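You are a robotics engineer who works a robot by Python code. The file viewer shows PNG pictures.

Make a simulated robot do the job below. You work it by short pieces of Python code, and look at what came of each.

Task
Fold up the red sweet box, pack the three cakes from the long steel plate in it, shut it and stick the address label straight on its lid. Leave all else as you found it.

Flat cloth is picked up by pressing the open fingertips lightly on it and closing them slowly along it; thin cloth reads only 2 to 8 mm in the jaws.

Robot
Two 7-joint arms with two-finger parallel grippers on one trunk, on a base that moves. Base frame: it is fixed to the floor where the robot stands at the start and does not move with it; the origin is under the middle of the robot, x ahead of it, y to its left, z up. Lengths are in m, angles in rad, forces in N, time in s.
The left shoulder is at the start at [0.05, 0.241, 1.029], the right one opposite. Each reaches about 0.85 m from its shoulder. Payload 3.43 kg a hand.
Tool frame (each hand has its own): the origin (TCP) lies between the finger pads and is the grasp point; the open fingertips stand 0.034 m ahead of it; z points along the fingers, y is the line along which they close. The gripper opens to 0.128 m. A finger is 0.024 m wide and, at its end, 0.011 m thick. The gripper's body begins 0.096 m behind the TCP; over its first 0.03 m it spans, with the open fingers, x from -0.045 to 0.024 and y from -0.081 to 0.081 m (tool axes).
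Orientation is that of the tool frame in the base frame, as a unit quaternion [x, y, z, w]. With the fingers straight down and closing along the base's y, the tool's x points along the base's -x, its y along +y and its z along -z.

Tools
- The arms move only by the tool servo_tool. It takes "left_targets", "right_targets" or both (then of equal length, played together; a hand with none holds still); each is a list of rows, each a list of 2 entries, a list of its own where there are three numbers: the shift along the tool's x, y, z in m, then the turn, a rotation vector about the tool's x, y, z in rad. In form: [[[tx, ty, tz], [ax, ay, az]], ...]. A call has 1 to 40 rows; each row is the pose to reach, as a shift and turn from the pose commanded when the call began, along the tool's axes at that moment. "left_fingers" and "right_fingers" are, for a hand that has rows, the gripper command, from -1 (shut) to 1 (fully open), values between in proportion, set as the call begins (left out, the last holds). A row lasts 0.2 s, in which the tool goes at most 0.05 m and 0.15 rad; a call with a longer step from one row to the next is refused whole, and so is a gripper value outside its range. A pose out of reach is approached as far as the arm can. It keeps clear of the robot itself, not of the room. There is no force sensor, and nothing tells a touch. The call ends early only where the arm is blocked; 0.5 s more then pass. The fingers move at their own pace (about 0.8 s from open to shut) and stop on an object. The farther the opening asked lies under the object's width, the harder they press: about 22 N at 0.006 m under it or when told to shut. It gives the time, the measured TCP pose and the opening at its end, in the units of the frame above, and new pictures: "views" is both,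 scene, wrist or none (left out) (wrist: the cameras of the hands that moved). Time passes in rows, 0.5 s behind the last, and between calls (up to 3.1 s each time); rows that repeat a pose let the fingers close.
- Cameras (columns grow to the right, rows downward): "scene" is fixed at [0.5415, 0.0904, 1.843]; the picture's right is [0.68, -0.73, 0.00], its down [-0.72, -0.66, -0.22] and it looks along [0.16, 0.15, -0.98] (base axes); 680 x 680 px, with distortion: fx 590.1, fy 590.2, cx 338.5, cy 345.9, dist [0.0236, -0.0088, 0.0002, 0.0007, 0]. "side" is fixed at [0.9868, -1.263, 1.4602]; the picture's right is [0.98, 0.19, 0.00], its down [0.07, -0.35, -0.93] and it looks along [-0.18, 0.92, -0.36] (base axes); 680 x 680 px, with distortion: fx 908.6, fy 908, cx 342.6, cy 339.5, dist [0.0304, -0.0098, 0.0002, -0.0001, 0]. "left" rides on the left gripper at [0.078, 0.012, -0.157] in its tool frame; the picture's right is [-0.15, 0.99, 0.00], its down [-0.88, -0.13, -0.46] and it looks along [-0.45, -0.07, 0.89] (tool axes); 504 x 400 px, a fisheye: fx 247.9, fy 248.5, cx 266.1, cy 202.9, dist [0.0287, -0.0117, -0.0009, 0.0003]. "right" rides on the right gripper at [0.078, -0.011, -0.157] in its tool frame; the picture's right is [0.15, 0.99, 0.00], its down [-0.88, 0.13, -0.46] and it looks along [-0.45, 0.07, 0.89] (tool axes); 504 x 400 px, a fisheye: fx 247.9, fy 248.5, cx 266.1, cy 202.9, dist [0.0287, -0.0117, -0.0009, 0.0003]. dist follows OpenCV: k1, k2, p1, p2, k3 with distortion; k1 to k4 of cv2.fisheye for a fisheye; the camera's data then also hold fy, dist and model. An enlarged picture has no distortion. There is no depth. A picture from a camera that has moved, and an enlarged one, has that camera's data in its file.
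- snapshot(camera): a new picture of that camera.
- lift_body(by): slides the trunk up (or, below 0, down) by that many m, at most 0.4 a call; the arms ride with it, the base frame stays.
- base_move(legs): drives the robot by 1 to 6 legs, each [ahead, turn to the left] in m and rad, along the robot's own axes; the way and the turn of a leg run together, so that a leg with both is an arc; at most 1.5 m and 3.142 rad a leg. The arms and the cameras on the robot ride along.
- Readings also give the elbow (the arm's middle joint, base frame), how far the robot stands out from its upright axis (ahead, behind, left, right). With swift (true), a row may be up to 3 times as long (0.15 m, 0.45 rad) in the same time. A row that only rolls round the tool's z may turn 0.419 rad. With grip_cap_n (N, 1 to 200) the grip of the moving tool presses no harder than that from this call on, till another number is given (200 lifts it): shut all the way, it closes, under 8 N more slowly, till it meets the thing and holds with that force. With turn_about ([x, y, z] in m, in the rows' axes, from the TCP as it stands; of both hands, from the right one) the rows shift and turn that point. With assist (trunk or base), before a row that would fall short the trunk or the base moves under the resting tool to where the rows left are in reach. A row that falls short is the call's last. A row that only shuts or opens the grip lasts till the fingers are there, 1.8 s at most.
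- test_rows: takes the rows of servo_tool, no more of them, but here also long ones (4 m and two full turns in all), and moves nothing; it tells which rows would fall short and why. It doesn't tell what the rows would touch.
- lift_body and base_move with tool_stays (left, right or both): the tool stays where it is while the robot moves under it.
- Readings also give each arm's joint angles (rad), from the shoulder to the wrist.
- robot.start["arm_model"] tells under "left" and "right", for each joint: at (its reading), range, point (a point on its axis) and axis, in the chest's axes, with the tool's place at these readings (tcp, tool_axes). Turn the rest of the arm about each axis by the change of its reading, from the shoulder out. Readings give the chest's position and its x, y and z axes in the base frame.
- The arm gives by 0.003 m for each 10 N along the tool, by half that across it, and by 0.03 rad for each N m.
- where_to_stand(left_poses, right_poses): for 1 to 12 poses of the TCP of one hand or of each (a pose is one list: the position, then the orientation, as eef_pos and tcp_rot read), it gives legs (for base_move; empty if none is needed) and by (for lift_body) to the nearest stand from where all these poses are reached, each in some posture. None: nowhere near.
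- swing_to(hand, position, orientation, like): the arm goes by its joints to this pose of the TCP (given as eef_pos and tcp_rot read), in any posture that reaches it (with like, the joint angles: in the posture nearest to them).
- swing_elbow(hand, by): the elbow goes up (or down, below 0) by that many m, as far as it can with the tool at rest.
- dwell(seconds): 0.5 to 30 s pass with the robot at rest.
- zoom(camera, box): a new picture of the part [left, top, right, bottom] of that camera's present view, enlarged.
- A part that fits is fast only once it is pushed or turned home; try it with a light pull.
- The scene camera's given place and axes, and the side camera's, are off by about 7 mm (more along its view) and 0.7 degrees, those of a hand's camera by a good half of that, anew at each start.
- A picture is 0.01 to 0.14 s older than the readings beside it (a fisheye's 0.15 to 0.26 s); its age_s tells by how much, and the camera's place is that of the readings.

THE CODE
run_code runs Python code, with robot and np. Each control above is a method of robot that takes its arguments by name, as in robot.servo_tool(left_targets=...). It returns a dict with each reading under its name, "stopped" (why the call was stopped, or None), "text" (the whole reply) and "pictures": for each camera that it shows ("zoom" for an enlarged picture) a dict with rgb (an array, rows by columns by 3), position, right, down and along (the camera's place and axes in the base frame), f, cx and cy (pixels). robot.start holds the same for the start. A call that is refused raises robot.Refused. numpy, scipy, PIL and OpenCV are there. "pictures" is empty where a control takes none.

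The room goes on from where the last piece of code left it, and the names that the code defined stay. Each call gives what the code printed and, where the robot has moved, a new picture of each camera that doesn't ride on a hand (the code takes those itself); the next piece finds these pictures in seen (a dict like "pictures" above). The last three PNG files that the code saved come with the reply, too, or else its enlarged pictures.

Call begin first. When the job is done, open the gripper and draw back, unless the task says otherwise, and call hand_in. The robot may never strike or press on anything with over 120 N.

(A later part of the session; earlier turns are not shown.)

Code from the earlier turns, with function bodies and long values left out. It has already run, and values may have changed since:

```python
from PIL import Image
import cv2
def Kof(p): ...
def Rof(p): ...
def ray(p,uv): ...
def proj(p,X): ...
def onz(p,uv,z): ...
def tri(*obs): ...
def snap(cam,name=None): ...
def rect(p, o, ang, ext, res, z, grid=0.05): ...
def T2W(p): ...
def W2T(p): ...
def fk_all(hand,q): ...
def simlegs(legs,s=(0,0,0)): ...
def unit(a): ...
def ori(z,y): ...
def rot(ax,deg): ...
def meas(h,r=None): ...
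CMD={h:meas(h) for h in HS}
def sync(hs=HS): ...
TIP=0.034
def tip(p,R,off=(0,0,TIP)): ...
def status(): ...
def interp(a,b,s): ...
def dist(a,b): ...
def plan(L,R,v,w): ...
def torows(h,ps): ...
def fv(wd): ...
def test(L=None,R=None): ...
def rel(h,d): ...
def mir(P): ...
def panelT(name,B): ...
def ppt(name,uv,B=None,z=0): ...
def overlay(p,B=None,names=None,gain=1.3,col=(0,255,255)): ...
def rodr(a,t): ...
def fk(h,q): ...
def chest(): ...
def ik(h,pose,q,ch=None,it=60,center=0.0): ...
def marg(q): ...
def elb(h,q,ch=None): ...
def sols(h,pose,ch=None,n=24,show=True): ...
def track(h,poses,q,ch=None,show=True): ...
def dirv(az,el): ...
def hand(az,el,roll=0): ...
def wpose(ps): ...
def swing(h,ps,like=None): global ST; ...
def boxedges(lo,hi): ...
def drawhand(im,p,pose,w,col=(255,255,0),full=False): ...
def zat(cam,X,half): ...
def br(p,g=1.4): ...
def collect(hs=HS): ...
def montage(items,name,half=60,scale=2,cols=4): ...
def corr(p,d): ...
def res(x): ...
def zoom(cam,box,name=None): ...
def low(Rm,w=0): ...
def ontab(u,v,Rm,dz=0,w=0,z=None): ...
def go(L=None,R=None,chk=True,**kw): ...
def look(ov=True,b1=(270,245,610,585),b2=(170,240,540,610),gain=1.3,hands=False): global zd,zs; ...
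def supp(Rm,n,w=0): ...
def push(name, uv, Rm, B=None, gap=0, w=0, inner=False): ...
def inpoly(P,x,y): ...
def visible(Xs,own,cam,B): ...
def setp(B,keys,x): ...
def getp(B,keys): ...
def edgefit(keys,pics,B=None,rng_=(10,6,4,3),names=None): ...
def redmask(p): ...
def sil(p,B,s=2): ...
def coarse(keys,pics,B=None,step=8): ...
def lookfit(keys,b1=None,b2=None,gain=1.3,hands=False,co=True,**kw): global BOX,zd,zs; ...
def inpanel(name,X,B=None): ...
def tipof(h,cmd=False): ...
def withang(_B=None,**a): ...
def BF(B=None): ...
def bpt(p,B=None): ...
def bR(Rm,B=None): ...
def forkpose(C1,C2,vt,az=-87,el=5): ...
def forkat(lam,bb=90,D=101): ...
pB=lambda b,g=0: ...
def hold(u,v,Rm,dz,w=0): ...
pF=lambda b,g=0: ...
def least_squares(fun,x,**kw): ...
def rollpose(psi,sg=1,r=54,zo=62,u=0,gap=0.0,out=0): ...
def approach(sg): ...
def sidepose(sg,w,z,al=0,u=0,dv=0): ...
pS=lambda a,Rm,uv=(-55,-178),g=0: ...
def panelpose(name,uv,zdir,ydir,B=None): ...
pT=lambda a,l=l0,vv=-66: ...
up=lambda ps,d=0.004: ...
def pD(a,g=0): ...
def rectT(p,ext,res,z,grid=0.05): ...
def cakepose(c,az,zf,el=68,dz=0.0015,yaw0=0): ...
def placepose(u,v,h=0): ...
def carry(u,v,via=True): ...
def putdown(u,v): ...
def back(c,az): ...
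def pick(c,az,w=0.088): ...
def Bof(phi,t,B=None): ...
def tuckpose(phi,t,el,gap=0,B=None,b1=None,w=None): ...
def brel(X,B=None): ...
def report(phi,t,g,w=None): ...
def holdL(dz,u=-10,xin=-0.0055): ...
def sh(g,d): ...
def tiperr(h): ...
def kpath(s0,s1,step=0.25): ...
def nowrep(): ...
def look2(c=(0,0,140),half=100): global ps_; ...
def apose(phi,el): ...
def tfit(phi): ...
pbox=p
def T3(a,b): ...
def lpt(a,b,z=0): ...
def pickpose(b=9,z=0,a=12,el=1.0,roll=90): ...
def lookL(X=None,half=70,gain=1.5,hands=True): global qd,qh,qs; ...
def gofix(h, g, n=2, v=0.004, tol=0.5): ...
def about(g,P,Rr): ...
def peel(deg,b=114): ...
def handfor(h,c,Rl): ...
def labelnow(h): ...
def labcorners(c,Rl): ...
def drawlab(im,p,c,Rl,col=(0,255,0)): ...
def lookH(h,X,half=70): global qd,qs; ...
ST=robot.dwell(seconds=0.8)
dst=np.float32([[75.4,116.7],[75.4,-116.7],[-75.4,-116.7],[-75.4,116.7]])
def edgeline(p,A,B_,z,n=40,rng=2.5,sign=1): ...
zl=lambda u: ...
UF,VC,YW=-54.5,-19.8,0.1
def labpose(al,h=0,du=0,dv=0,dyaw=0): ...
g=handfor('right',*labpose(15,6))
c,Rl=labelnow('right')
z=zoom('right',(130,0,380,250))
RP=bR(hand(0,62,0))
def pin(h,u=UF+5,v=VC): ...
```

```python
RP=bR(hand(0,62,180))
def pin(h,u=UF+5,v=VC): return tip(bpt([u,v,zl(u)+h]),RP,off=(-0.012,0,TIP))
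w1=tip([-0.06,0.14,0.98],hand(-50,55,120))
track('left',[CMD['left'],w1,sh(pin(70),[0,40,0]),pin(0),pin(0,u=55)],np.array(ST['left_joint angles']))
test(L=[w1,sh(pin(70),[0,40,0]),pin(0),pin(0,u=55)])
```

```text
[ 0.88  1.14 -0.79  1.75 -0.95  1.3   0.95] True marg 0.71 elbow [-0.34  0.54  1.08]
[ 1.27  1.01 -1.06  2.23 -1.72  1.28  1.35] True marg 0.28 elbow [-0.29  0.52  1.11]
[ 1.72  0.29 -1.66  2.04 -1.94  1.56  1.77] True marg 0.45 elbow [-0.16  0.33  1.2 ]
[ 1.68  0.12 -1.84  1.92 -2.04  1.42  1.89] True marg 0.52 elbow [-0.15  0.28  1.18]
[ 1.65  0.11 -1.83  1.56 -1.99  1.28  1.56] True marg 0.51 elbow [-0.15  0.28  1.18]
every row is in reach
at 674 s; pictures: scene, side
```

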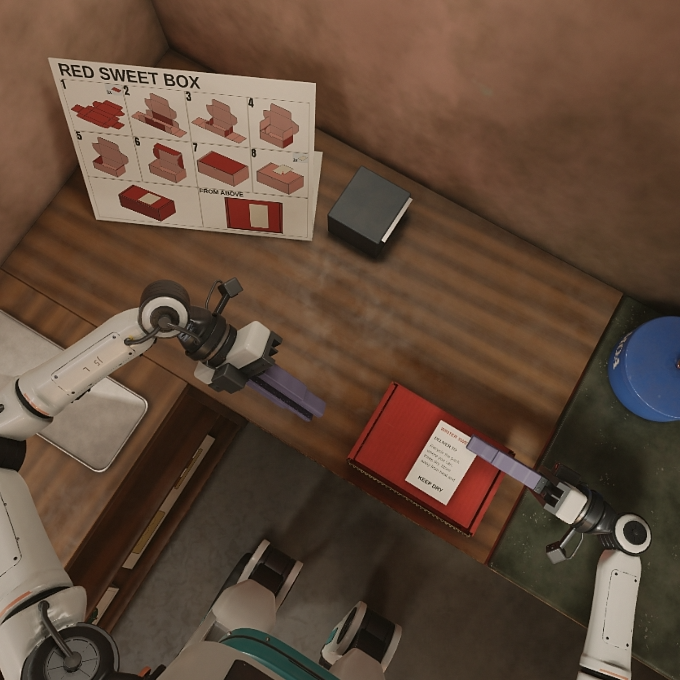

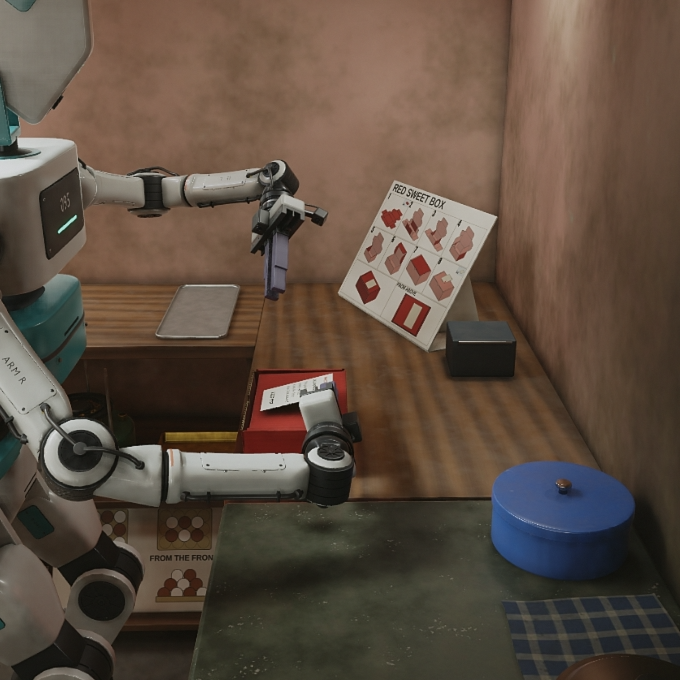

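```python
go(R=sh(CMD['right'],[0,0,15]),v=0.006,quiet=True)
go(L=[w1,sh(pin(80),[0,40,0]),pin(50)],lw=0.036,v=0.02,w=0.09,quiet=True)
gofix('right',handfor('right',*labpose(15,6.0,dyaw=0.25)),v=0.004,tol=0.8)
gofix('left',pin(17),v=0.006)
gofix('right',handfor('right',*labpose(15,2.0,dyaw=0.25)),v=0.002,tol=0.8)
c,Rl=labelnow('right'); print(np.array([brel(x) for x in labcorners(c,Rl)]).round(1))
lookH('right',bpt([-25,-20,85]),57)
z=zoom('left',(186,100,346,227)); Image.fromarray(br(z,1.2)).save('c.png')
```

```text
right off [0.7 0.5 0.5] rerr [0.1 0.1 0. ]
left off [-0.2  1.9  0.6] rerr [ 0.4 -0.1 -0.2]
right off [-0.1  0.1  0.5] rerr [0.1 0.1 0. ]
[[ 55.3  18.9 106.6]
 [ 55.8 -57.1 106.5]
 [-54.4 -57.7  77.2]
 [-54.9  18.3  77.4]]
at 685 s; pictures: scene, side, a.png, b.png, c.png
```

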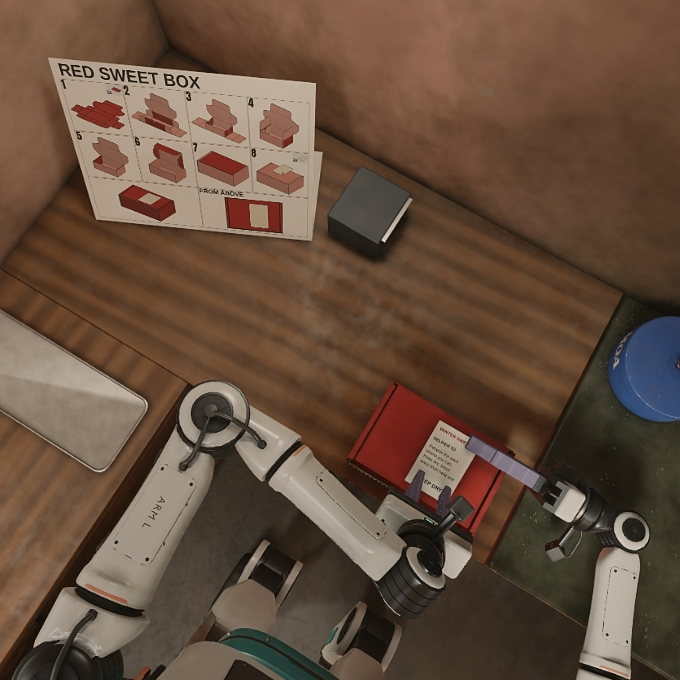

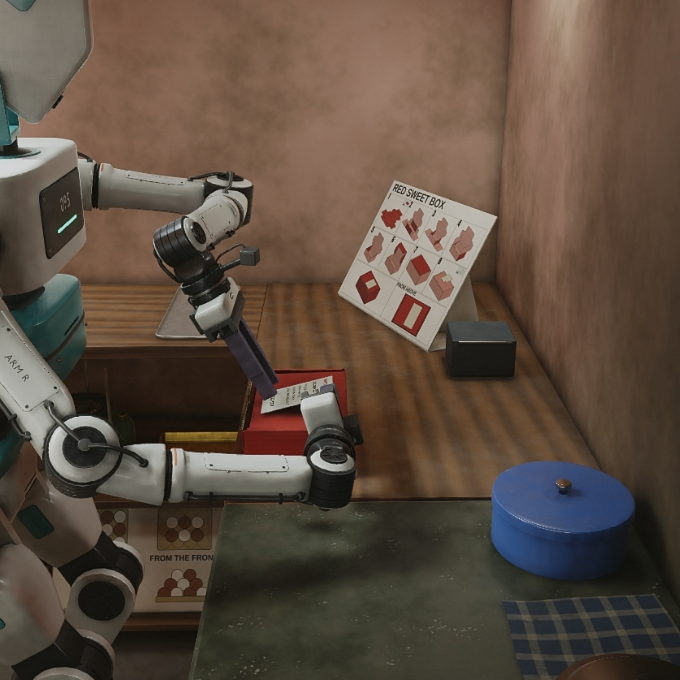

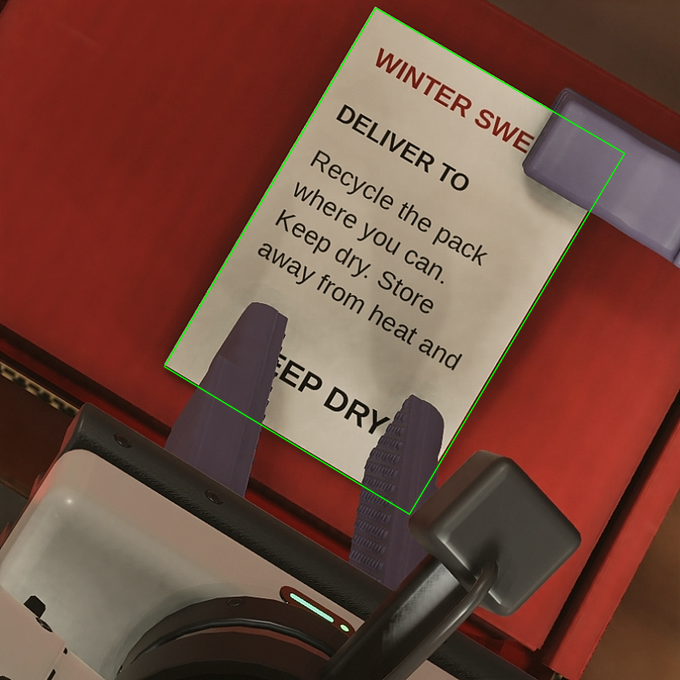

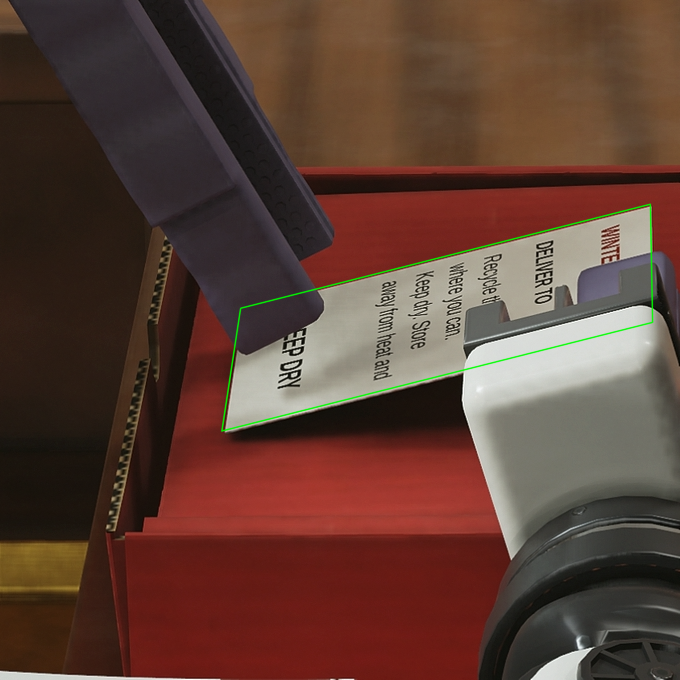

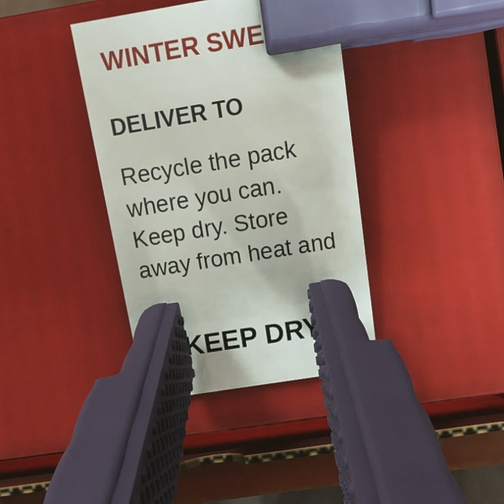

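```python
gofix('right',handfor('right',*labpose(15,-0.3,dyaw=0.05)),v=0.001,tol=0.8,n=1)
c,Rl=labelnow('right'); print(np.array([brel(x) for x in labcorners(c,Rl)]).round(1))
gofix('left',pin(5),v=0.004,n=1,tol=1.0)
base=CMD['left']; e0=tiperr('left'); print(e0)
def pinedge(): 
    p,Rm=meas('left'); X=brel(p+Rm@np.array([-0.012,0,TIP])); return X.round(1),round(X[2]-zl(X[0]),1)
for d in (2,3.5,5):
    go(L=sh(base,[0,0,-d]),v=0.001,quiet=True); print(d,tiperr('left'),*pinedge())
lookH('right',bpt([-25,-20,85]),57)
```

```text
right off [ 0.5  0.1 -1. ] rerr [ 0.1  0.1 -0.3]
[[ 56.3  18.5 102.9]
 [ 56.1 -57.5 102.8]
 [-54.  -57.2  73.5]
 [-53.9  18.8  73.7]]
left off [0.2 0.9 1.2] rerr [ 0.3 -0.2 -0.3]
[-1.6  1.8  0.3]
2 [-1.7  1.2  0.5] [-49.3 -19.4  78.8] 4.4
3.5 [-2.2  1.3 -1.1] [-49.9 -19.3  75.7] 1.3
5 [-3.1  1.4  1. ] [-50.8 -19.2  76.3] 1.9
at 690 s; pictures: scene, side, a.png, b.png
```

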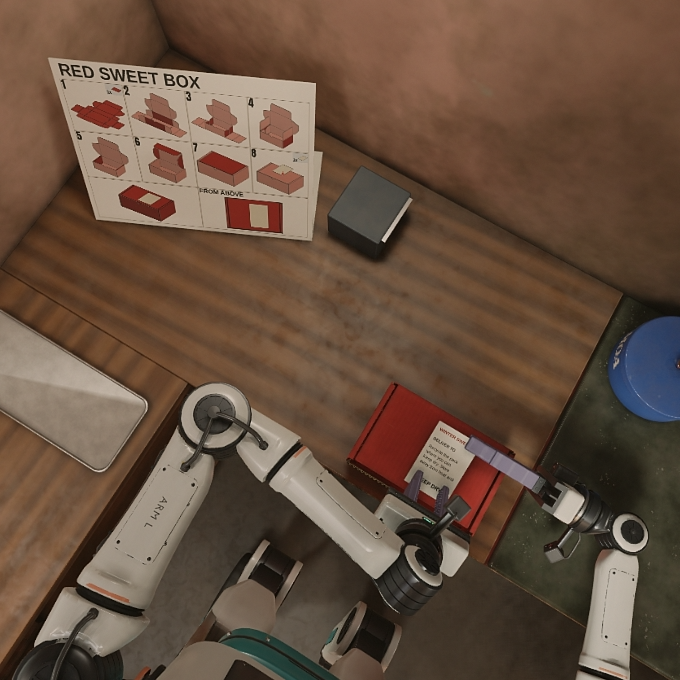

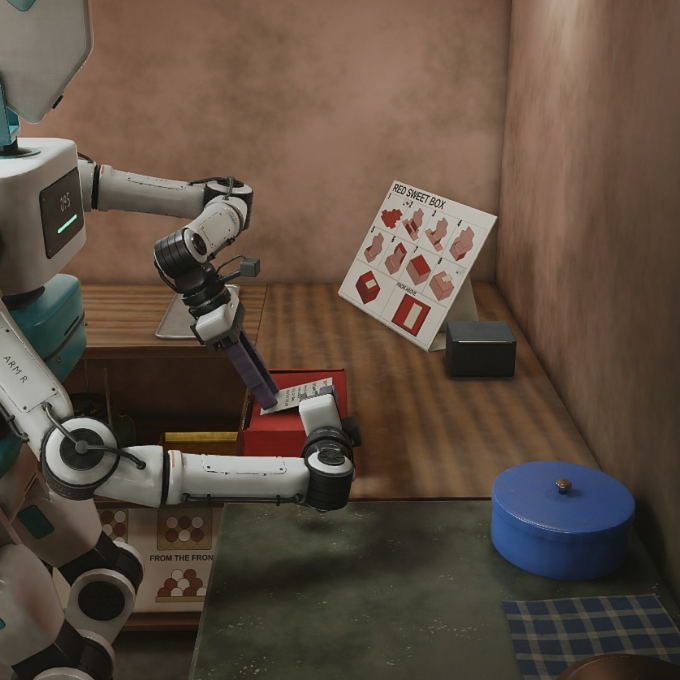

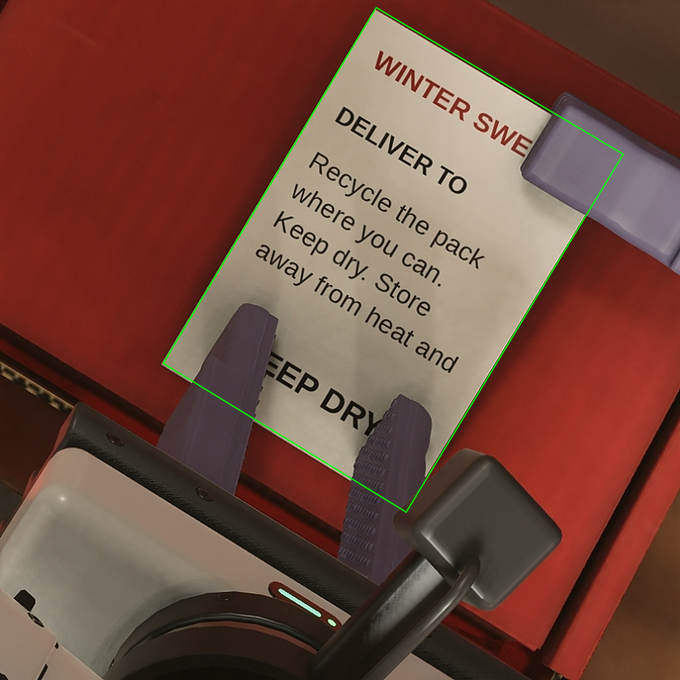

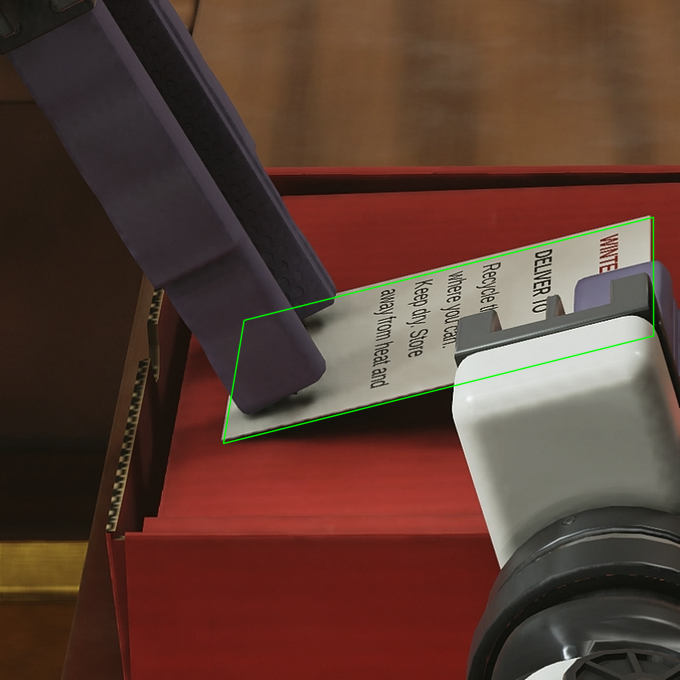

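```python
for d in (6.2,7.4):
    go(L=sh(base,[0,0,-d]),v=0.001,quiet=True); print(d,tiperr('left'),*pinedge(),tiperr('right'))
go(L=[CMD['left']],quiet=True); print(tiperr('left'),*pinedge())
lookH('right',bpt([-25,-20,85]),57)
```

```text
6.2 [-3.2  1.3  2. ] [-50.8 -19.3  76.1] 1.8 [ 0.3 -1.1  0.6]
7.4 [-3.   1.5  3.1] [-50.6 -19.1  76. ] 1.6 [ 0.4 -1.1  0.6]
[-3.   1.5  3. ] [-50.6 -19.1  75.9] 1.5
at 691 s; pictures: scene, side, a.png, b.png
```

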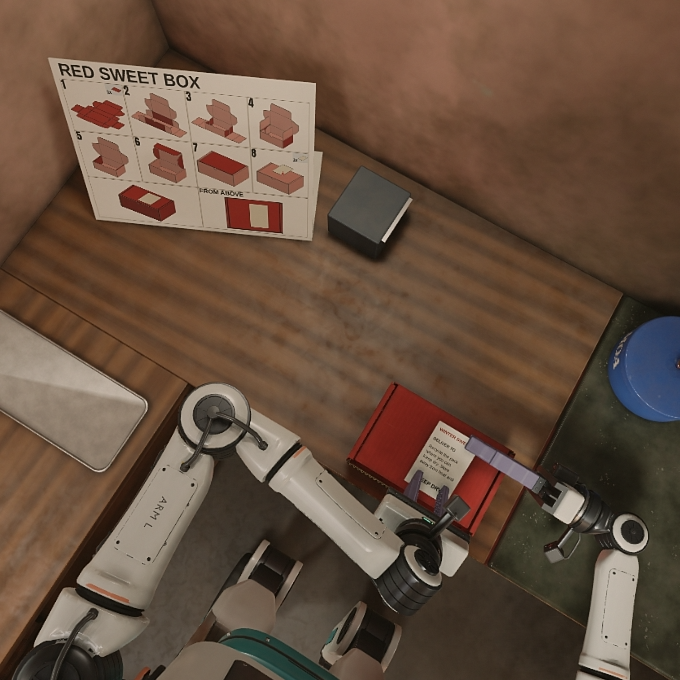

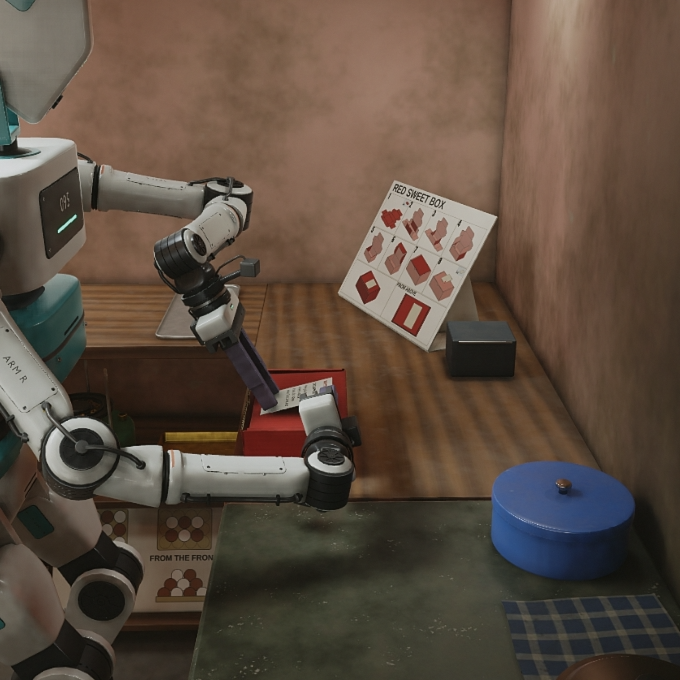

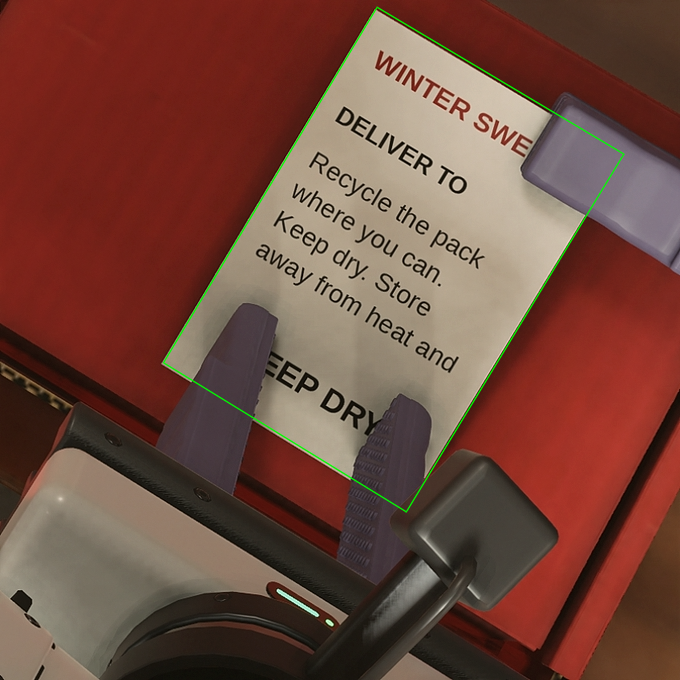

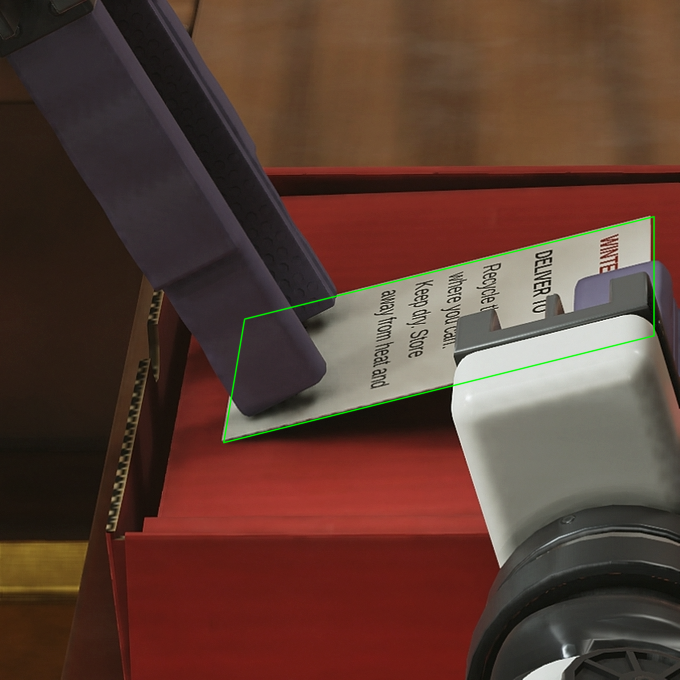

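```python
gR=CMD['right']
go(R=[sh(gR,[0,0,0.7]),sh(gR,[0,0,1.8]),sh(gR,[0,0,2.3]),sh(gR,[0,0,2.3])],rw=0.005,quiet=True); ST=robot.dwell(seconds=0.8)
print(ST['right_grip_width'],tiperr('right'),tiperr('left'))
z=zoom('right',(215,135,310,211)); Image.fromarray(br(z,1.3)).save('c.png')
go(R=sh(gR,[9,0,2.3]),v=0.002,quiet=True); print(tiperr('right'),tiperr('left'))
lookH(None,bpt([-5,-20,85]),62)
```

```text
0.0039 [ 0.2  0.3 -0.6] [-3.   1.4  3. ]
[-0.7 -0.7  1.1] [-3.1  1.4  2.9]
at 695 s; pictures: scene, side, c.png, a.png, b.png
```

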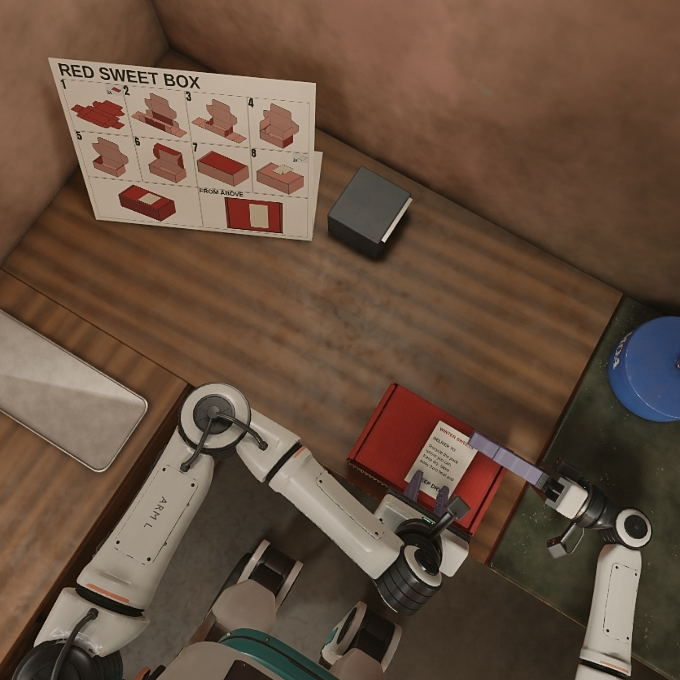

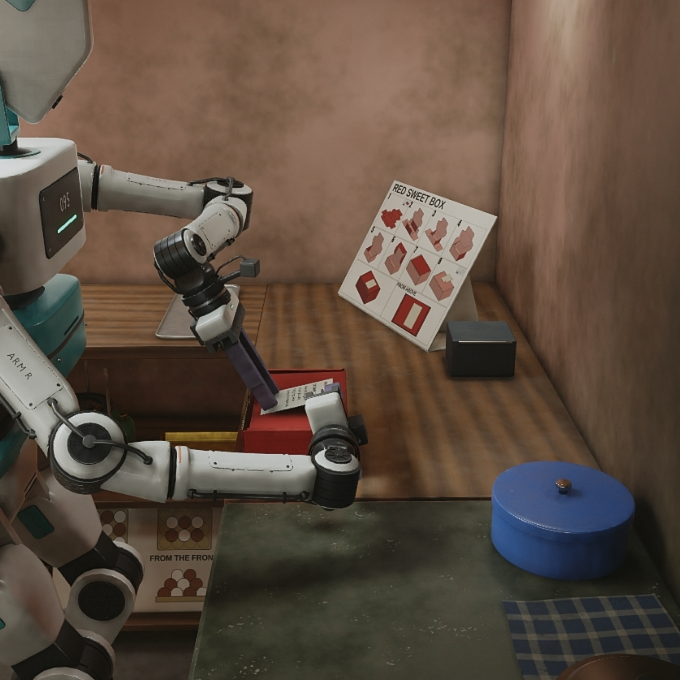

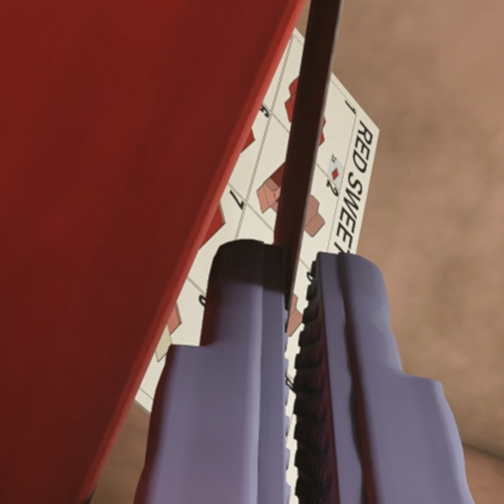

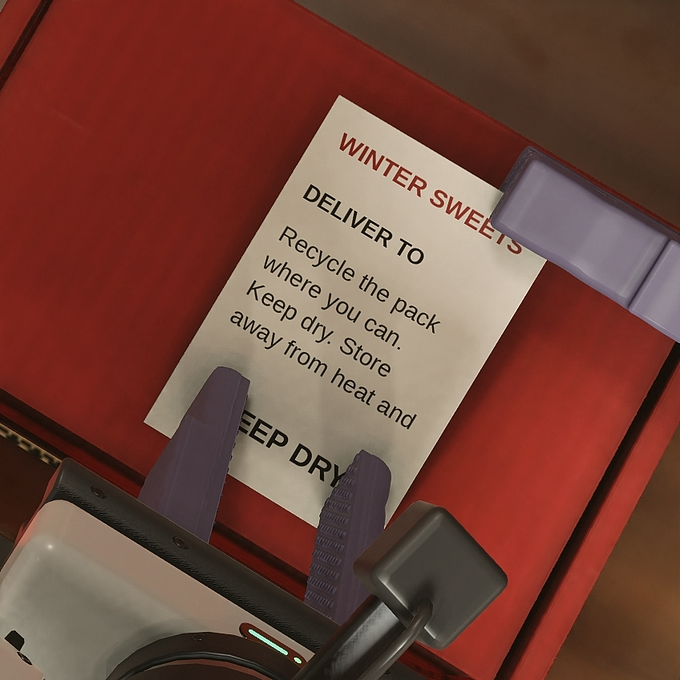

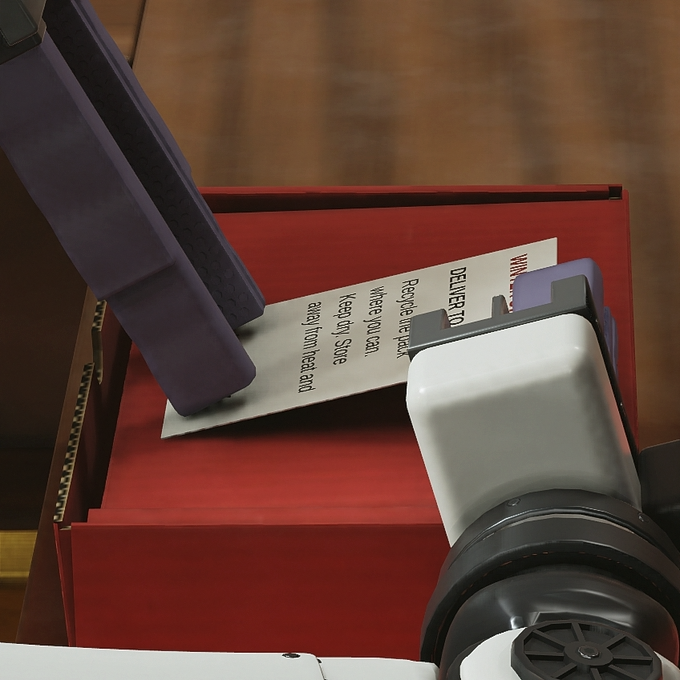

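```python
go(R=sh(gR,[32,0,2.3]),v=0.002,quiet=True); print(tiperr('right'),tiperr('left'),*pinedge())
go(R=[sh(gR,[40,-10,30]),sh(gR,[40,-120,70])],v=0.02,quiet=True)
lookH(None,bpt([-5,-20,80]),62)
```

```text
[-1.6  0.2  0.6] [-1.7  1.1  0.6] [-49.4 -19.5  73.6] -0.8
at 700 s; pictures: scene, side, a.png, b.png
```

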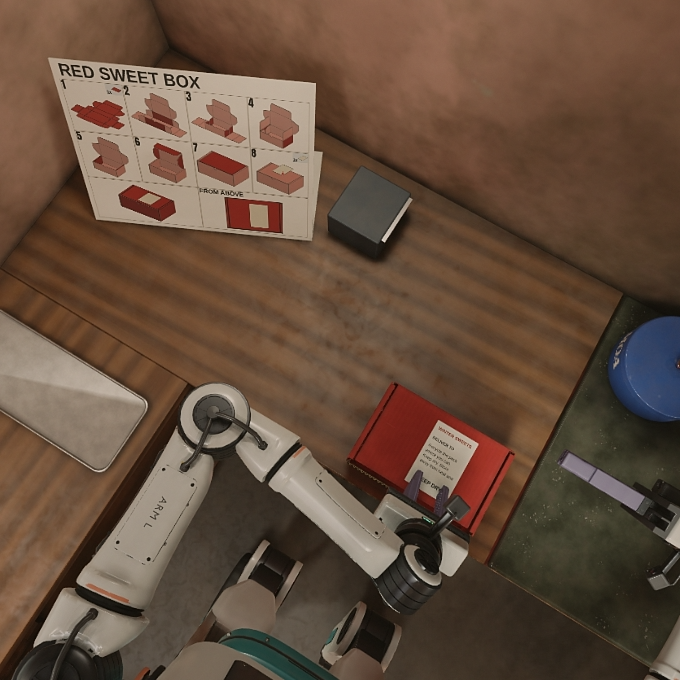

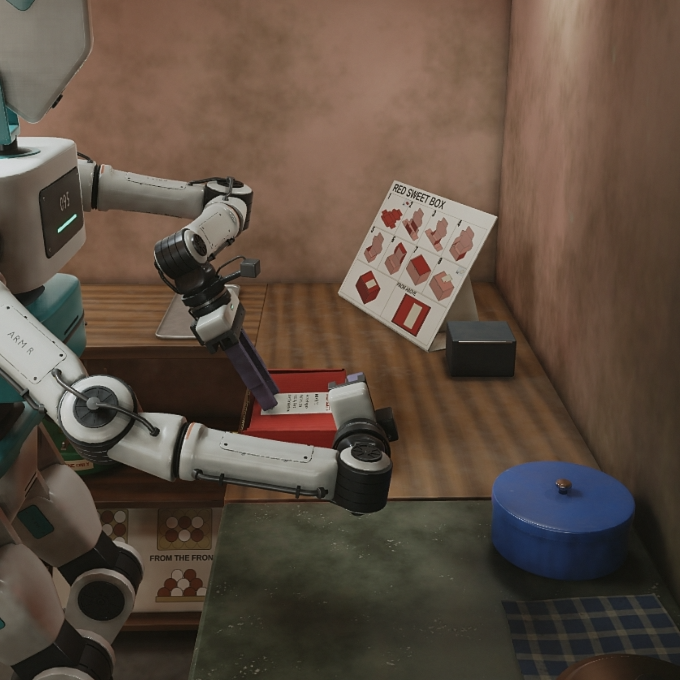

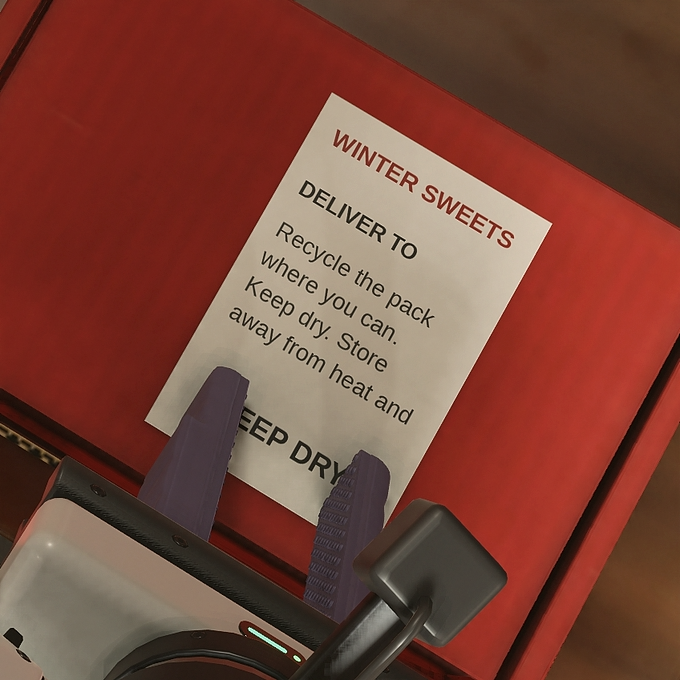

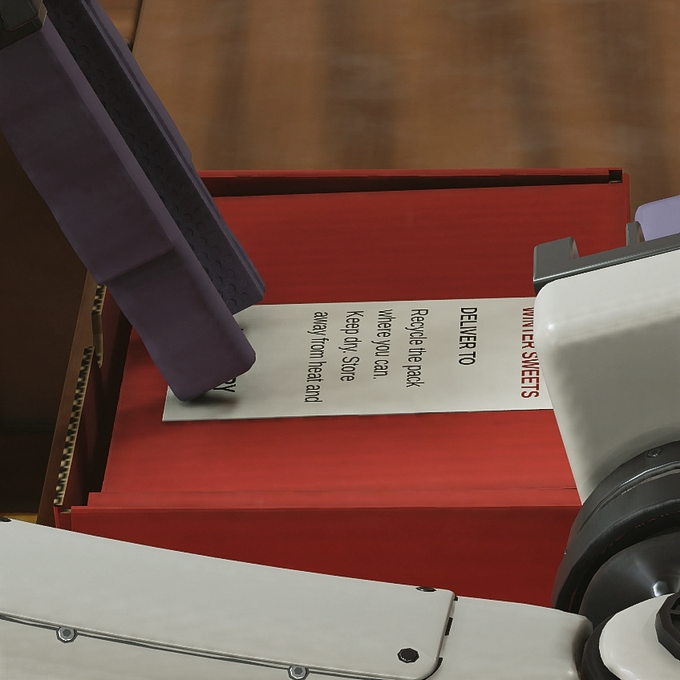

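```python
gL=CMD['left']
go(L=sh(gL,[1.0,0,-3.2]),v=0.002,quiet=True); ST=robot.dwell(seconds=1.5); print('front',tiperr('left'),*pinedge())
go(L=sh(gL,[0,0,12]),v=0.004,quiet=True)
RV=bR(hand(0,88,180))
def dab(u,v,h): return tip(bpt([u,v,zl(u)+0.4+h]),RV)
test(L=[dab(-40,VC,20),dab(-40,VC,-4),dab(46,VC,-4)])
go(L=dab(2,VC,20),v=0.012,w=0.08,lw=0.042,quiet=True)
def press(u,v,d=4.0,t=1.2):
    go(L=dab(u,v,5),v=0.01,quiet=True); e=tiperr('left')
    g=sh(dab(u,v,-d),[-e[0],-e[1],-e[2]])
    go(L=sh(g,[0,0,d+2]),v=0.004,quiet=True)
    go(L=g,v=0.002,quiet=True); globals()['ST']=robot.dwell(seconds=t)
    e2=tiperr('left'); X=brel(tipof('left')); print((u,v),'load mm',round(e2[2]-e[2],1),'tip',X.round(1),'over lid',round(X[2]-zl(X[0]),1))
    go(L=sh(g,[0,0,d+7]),v=0.005,quiet=True)
press(2,VC)
lookH(None,bpt([-5,-20,80]),62)
```

```text
front [-2.6  1.1  3.5] [-49.2 -19.6  73.2] -1.2
every row is in reach
(2, -19.8) load mm 2.3 tip [  2.6 -20.3  74.7] over lid -1.3
at 709 s; pictures: scene, side, a.png, b.png
```

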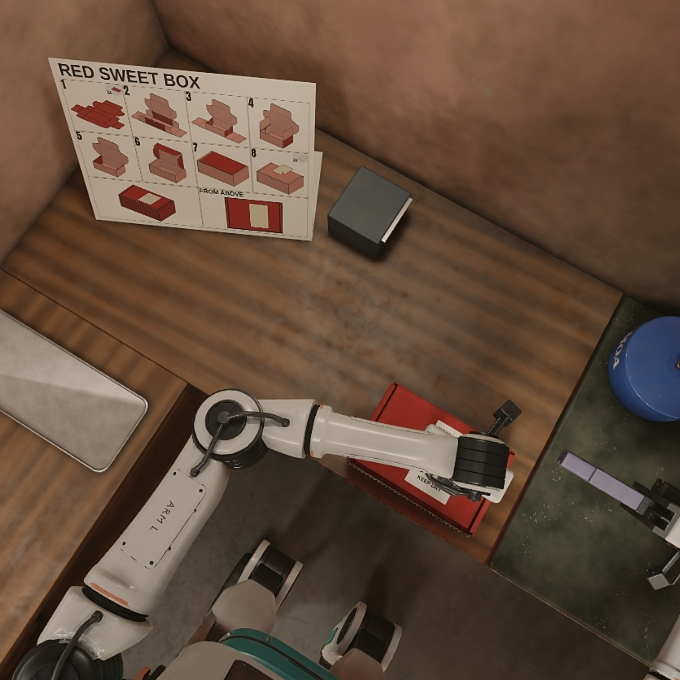

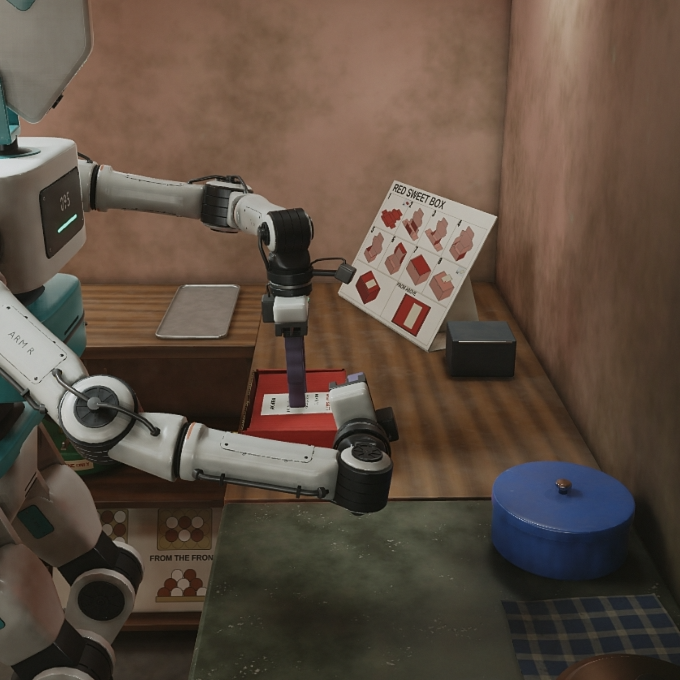

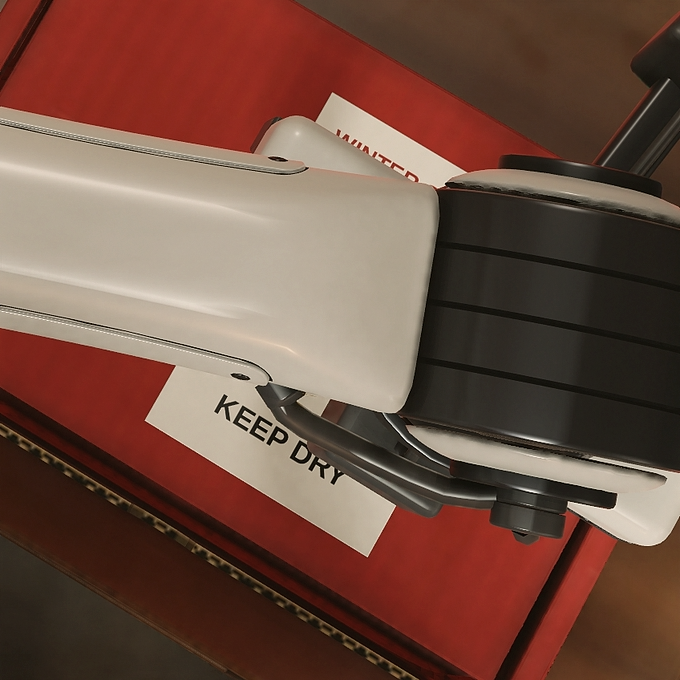

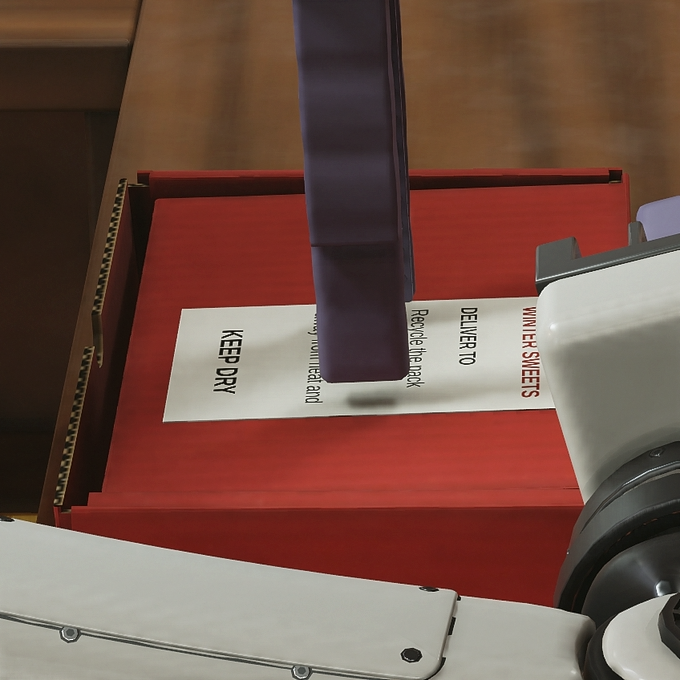

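```python
go(L=[CMD['left']]*3,lw=0.048,quiet=True); ST=robot.dwell(seconds=0.6)
for u in (24,46,2,-20,-41): press(u,VC,d=5.5,t=1.0)
go(L=[CMD['left']]*4,lw=0.006,quiet=True); ST=robot.dwell(seconds=0.8)
for u in (-41,-20,2,24,46): press(u,VC,d=5.5,t=1.0)
go(L=dab(40,VC,60),v=0.015,quiet=True)
go(L=[tip([-0.04,0.15,0.98],hand(-20,70,160)),tip([-0.06,0.25,0.98],hand(-30,60,140))],R=[sh(CMD['right'],[-40,-60,90])],v=0.025,quiet=True)
pfin=zat('scene',bpt([0,0,76]),90); Image.fromarray(br(pfin,1.25)).save('a.png')
pfd=zat('side',bpt([0,0,60]),85); Image.fromarray(br(pfd,1.3)).save('b.png')
```

```text
(24, -19.8) load mm 3.6 tip [ 23.7 -20.5  75.3] over lid -1.4
(46, -19.8) load mm 5.3 tip [ 45.9 -19.2  77.7] over lid 0.2
(2, -19.8) load mm 4.5 tip [  1.3 -20.2  75.4] over lid -0.6
(-20, -19.8) load mm 5.8 tip [-18.7 -18.7  76. ] over lid 0.7
(-41, -19.8) load mm 4.1 tip [-41.6 -20.1  73.6] over lid -1.0
(-41, -19.8) load mm 4.8 tip [-41.9 -19.5  74.3] over lid -0.3
(-20, -19.8) load mm 3.9 tip [-19.1 -21.2  74.1] over lid -1.2
(2, -19.8) load mm 5.3 tip [  2.1 -20.6  76.2] over lid 0.2
(24, -19.8) load mm 3.6 tip [ 24.3 -20.3  75.3] over lid -1.5
(46, -19.8) load mm 3.8 tip [ 46.4 -19.6  76.2] over lid -1.3
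at 762 s; pictures: scene, side, a.png, b.png
```

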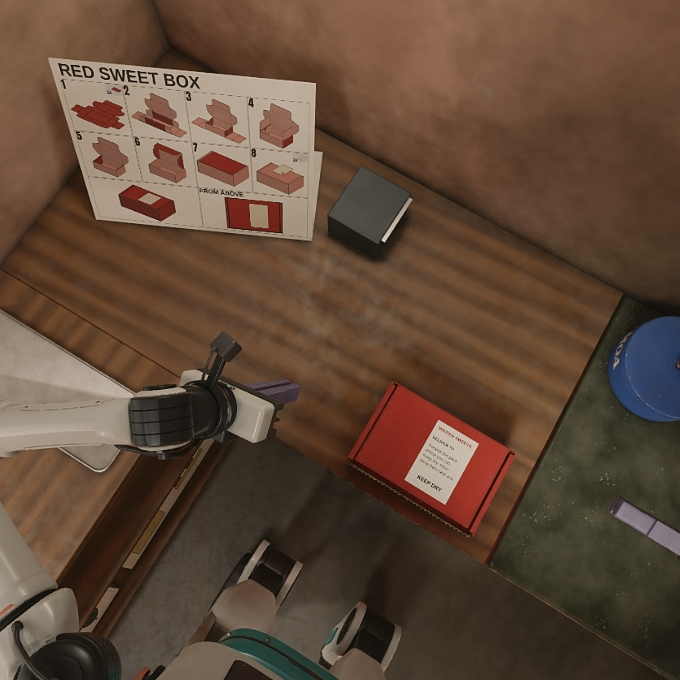

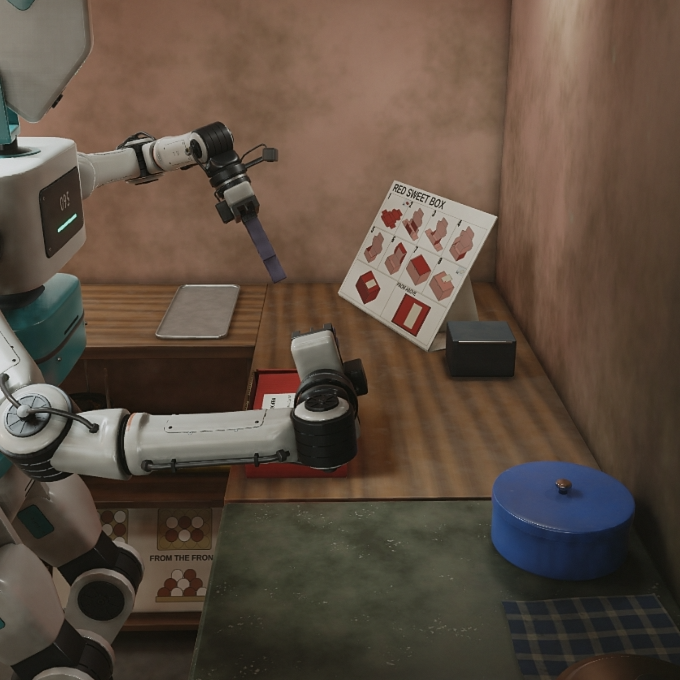

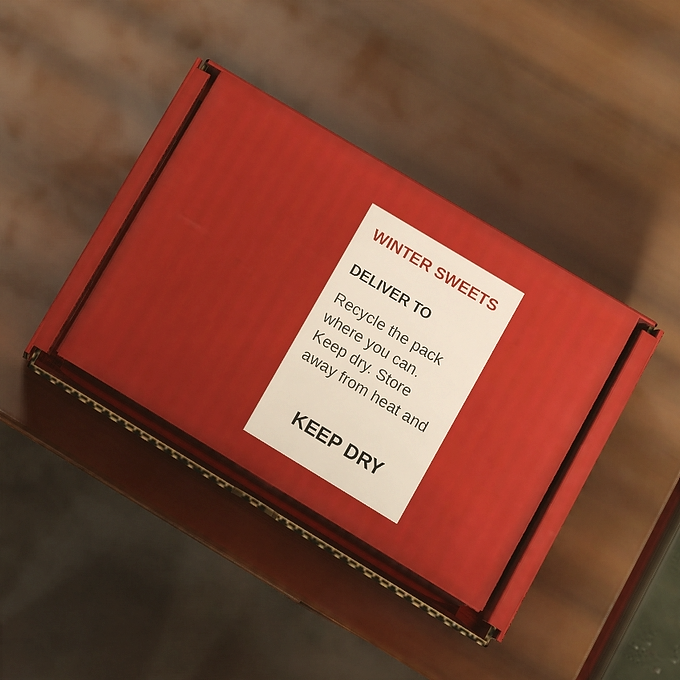

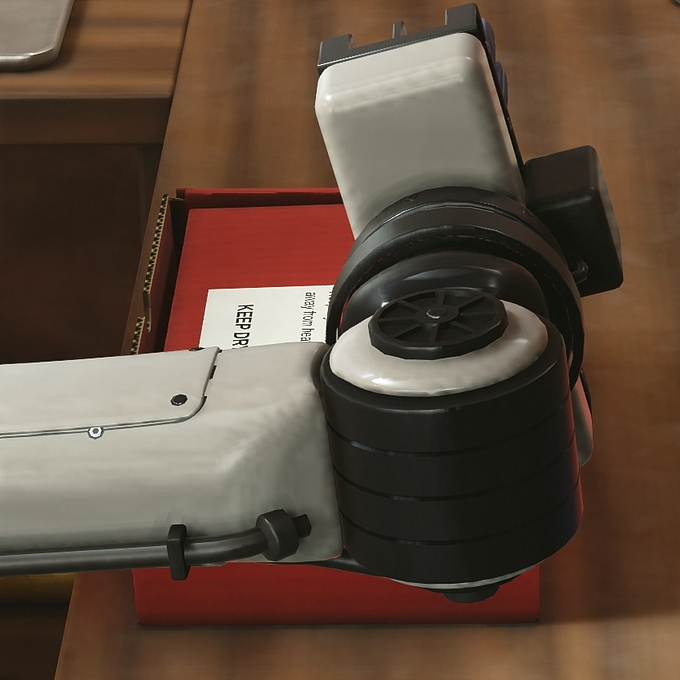

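```python
def edgeline2(p,A,B_,ch,sign,rng=6):
    im=cv2.GaussianBlur(p['rgb'][...,ch].astype(np.float32),(0,0),0.8); A=np.array(A,float);B_=np.array(B_,float); d=(B_-A)/np.linalg.norm(B_-A); nn=np.array([-d[1],d[0]]); ss=np.arange(-rng,rng,0.05); out=[]
    for f in np.linspace(0,1,40):
        c=A+(B_-A)*f; X=np.array([bpt([*(c+nn*s),zl(c[0])]) for s in ss]); U=proj(p,T2W(X)).astype(np.float32)
        V=cv2.remap(im,U[None,:,0],U[None,:,1],cv2.INTER_LINEAR)[0]; g=sign*(V[8:]-V[:-8]); out.append(c+nn*ss[4:-4][g.argmax()])
    out=np.array(out); s_=(out-A)@d; o=(out-A)@nn; k=np.polyfit(s_,o,1)
    return round(float(np.degrees(k[0])),2),(A+d*s_.mean()+nn*np.polyval(k,s_.mean())).round(1).tolist()
def measure_label(p):
    print('label L',edgeline2(p,(-48,18),(53,18),1,-1),'R',edgeline2(p,(-48,-58),(53,-58),1,1),'front',edgeline2(p,(-54.5,-52),(-54.5,12),1,-1),'back',edgeline2(p,(59.5,-52),(59.5,12),1,1))
    print('lid L',edgeline2(p,(-55,105),(65,105),0,-1,4),'R',edgeline2(p,(-55,-105),(65,-105),0,1,4.5),'front',edgeline2(p,(-67.5,-90),(-67.5,90),0,-1,3))
measure_label(pfin)
go(L=[tip([-0.04,0.15,0.98],hand(-20,70,160)),dab(2,VC,60),dab(2,VC,12)],v=0.02,quiet=True)
go(L=dab(2,VC,5),v=0.004,quiet=True); e=tiperr('left')
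g=sh(dab(2,VC,-2.2),-e)
go(L=g,v=0.002,quiet=True); print('load',tiperr('left')-e)
go(L=sh(g,[0,4,0]),v=0.001,quiet=True); print('rub',tiperr('left')-e)
go(L=sh(g,[0,3,10]),v=0.004,quiet=True)
go(L=[dab(2,VC,60),tip([-0.04,0.15,0.98],hand(-20,70,160)),tip([-0.06,0.25,0.98],hand(-30,60,140))],v=0.025,quiet=True)
pf2=zat('scene',bpt([0,0,76]),90); Image.fromarray(br(pf2,1.25)).save('a.png'); measure_label(pf2)
```

```text
label L (-0.03, [2.5, 18.9]) R (-0.05, [2.5, -57.0]) front (-0.16, [-53.9, -20.0]) back (-0.18, [59.9, -20.0])
lid L (0.15, [5.0, 105.1]) R (0.16, [5.0, -105.0]) front (0.1, [-67.6, -0.0])
load [ 0.4 -1.1  2.3]
rub [ 0.9 -1.7  1.5]
label L (-0.14, [2.5, 19.2]) R (-0.11, [2.5, -56.7]) front (-0.14, [-53.8, -20.0]) back (-0.15, [60.0, -20.0])
lid L (0.15, [5.0, 105.4]) R (0.14, [5.0, -104.7]) front (0.08, [-67.5, -0.0])
at 773 s; pictures: scene, side, a.png
```

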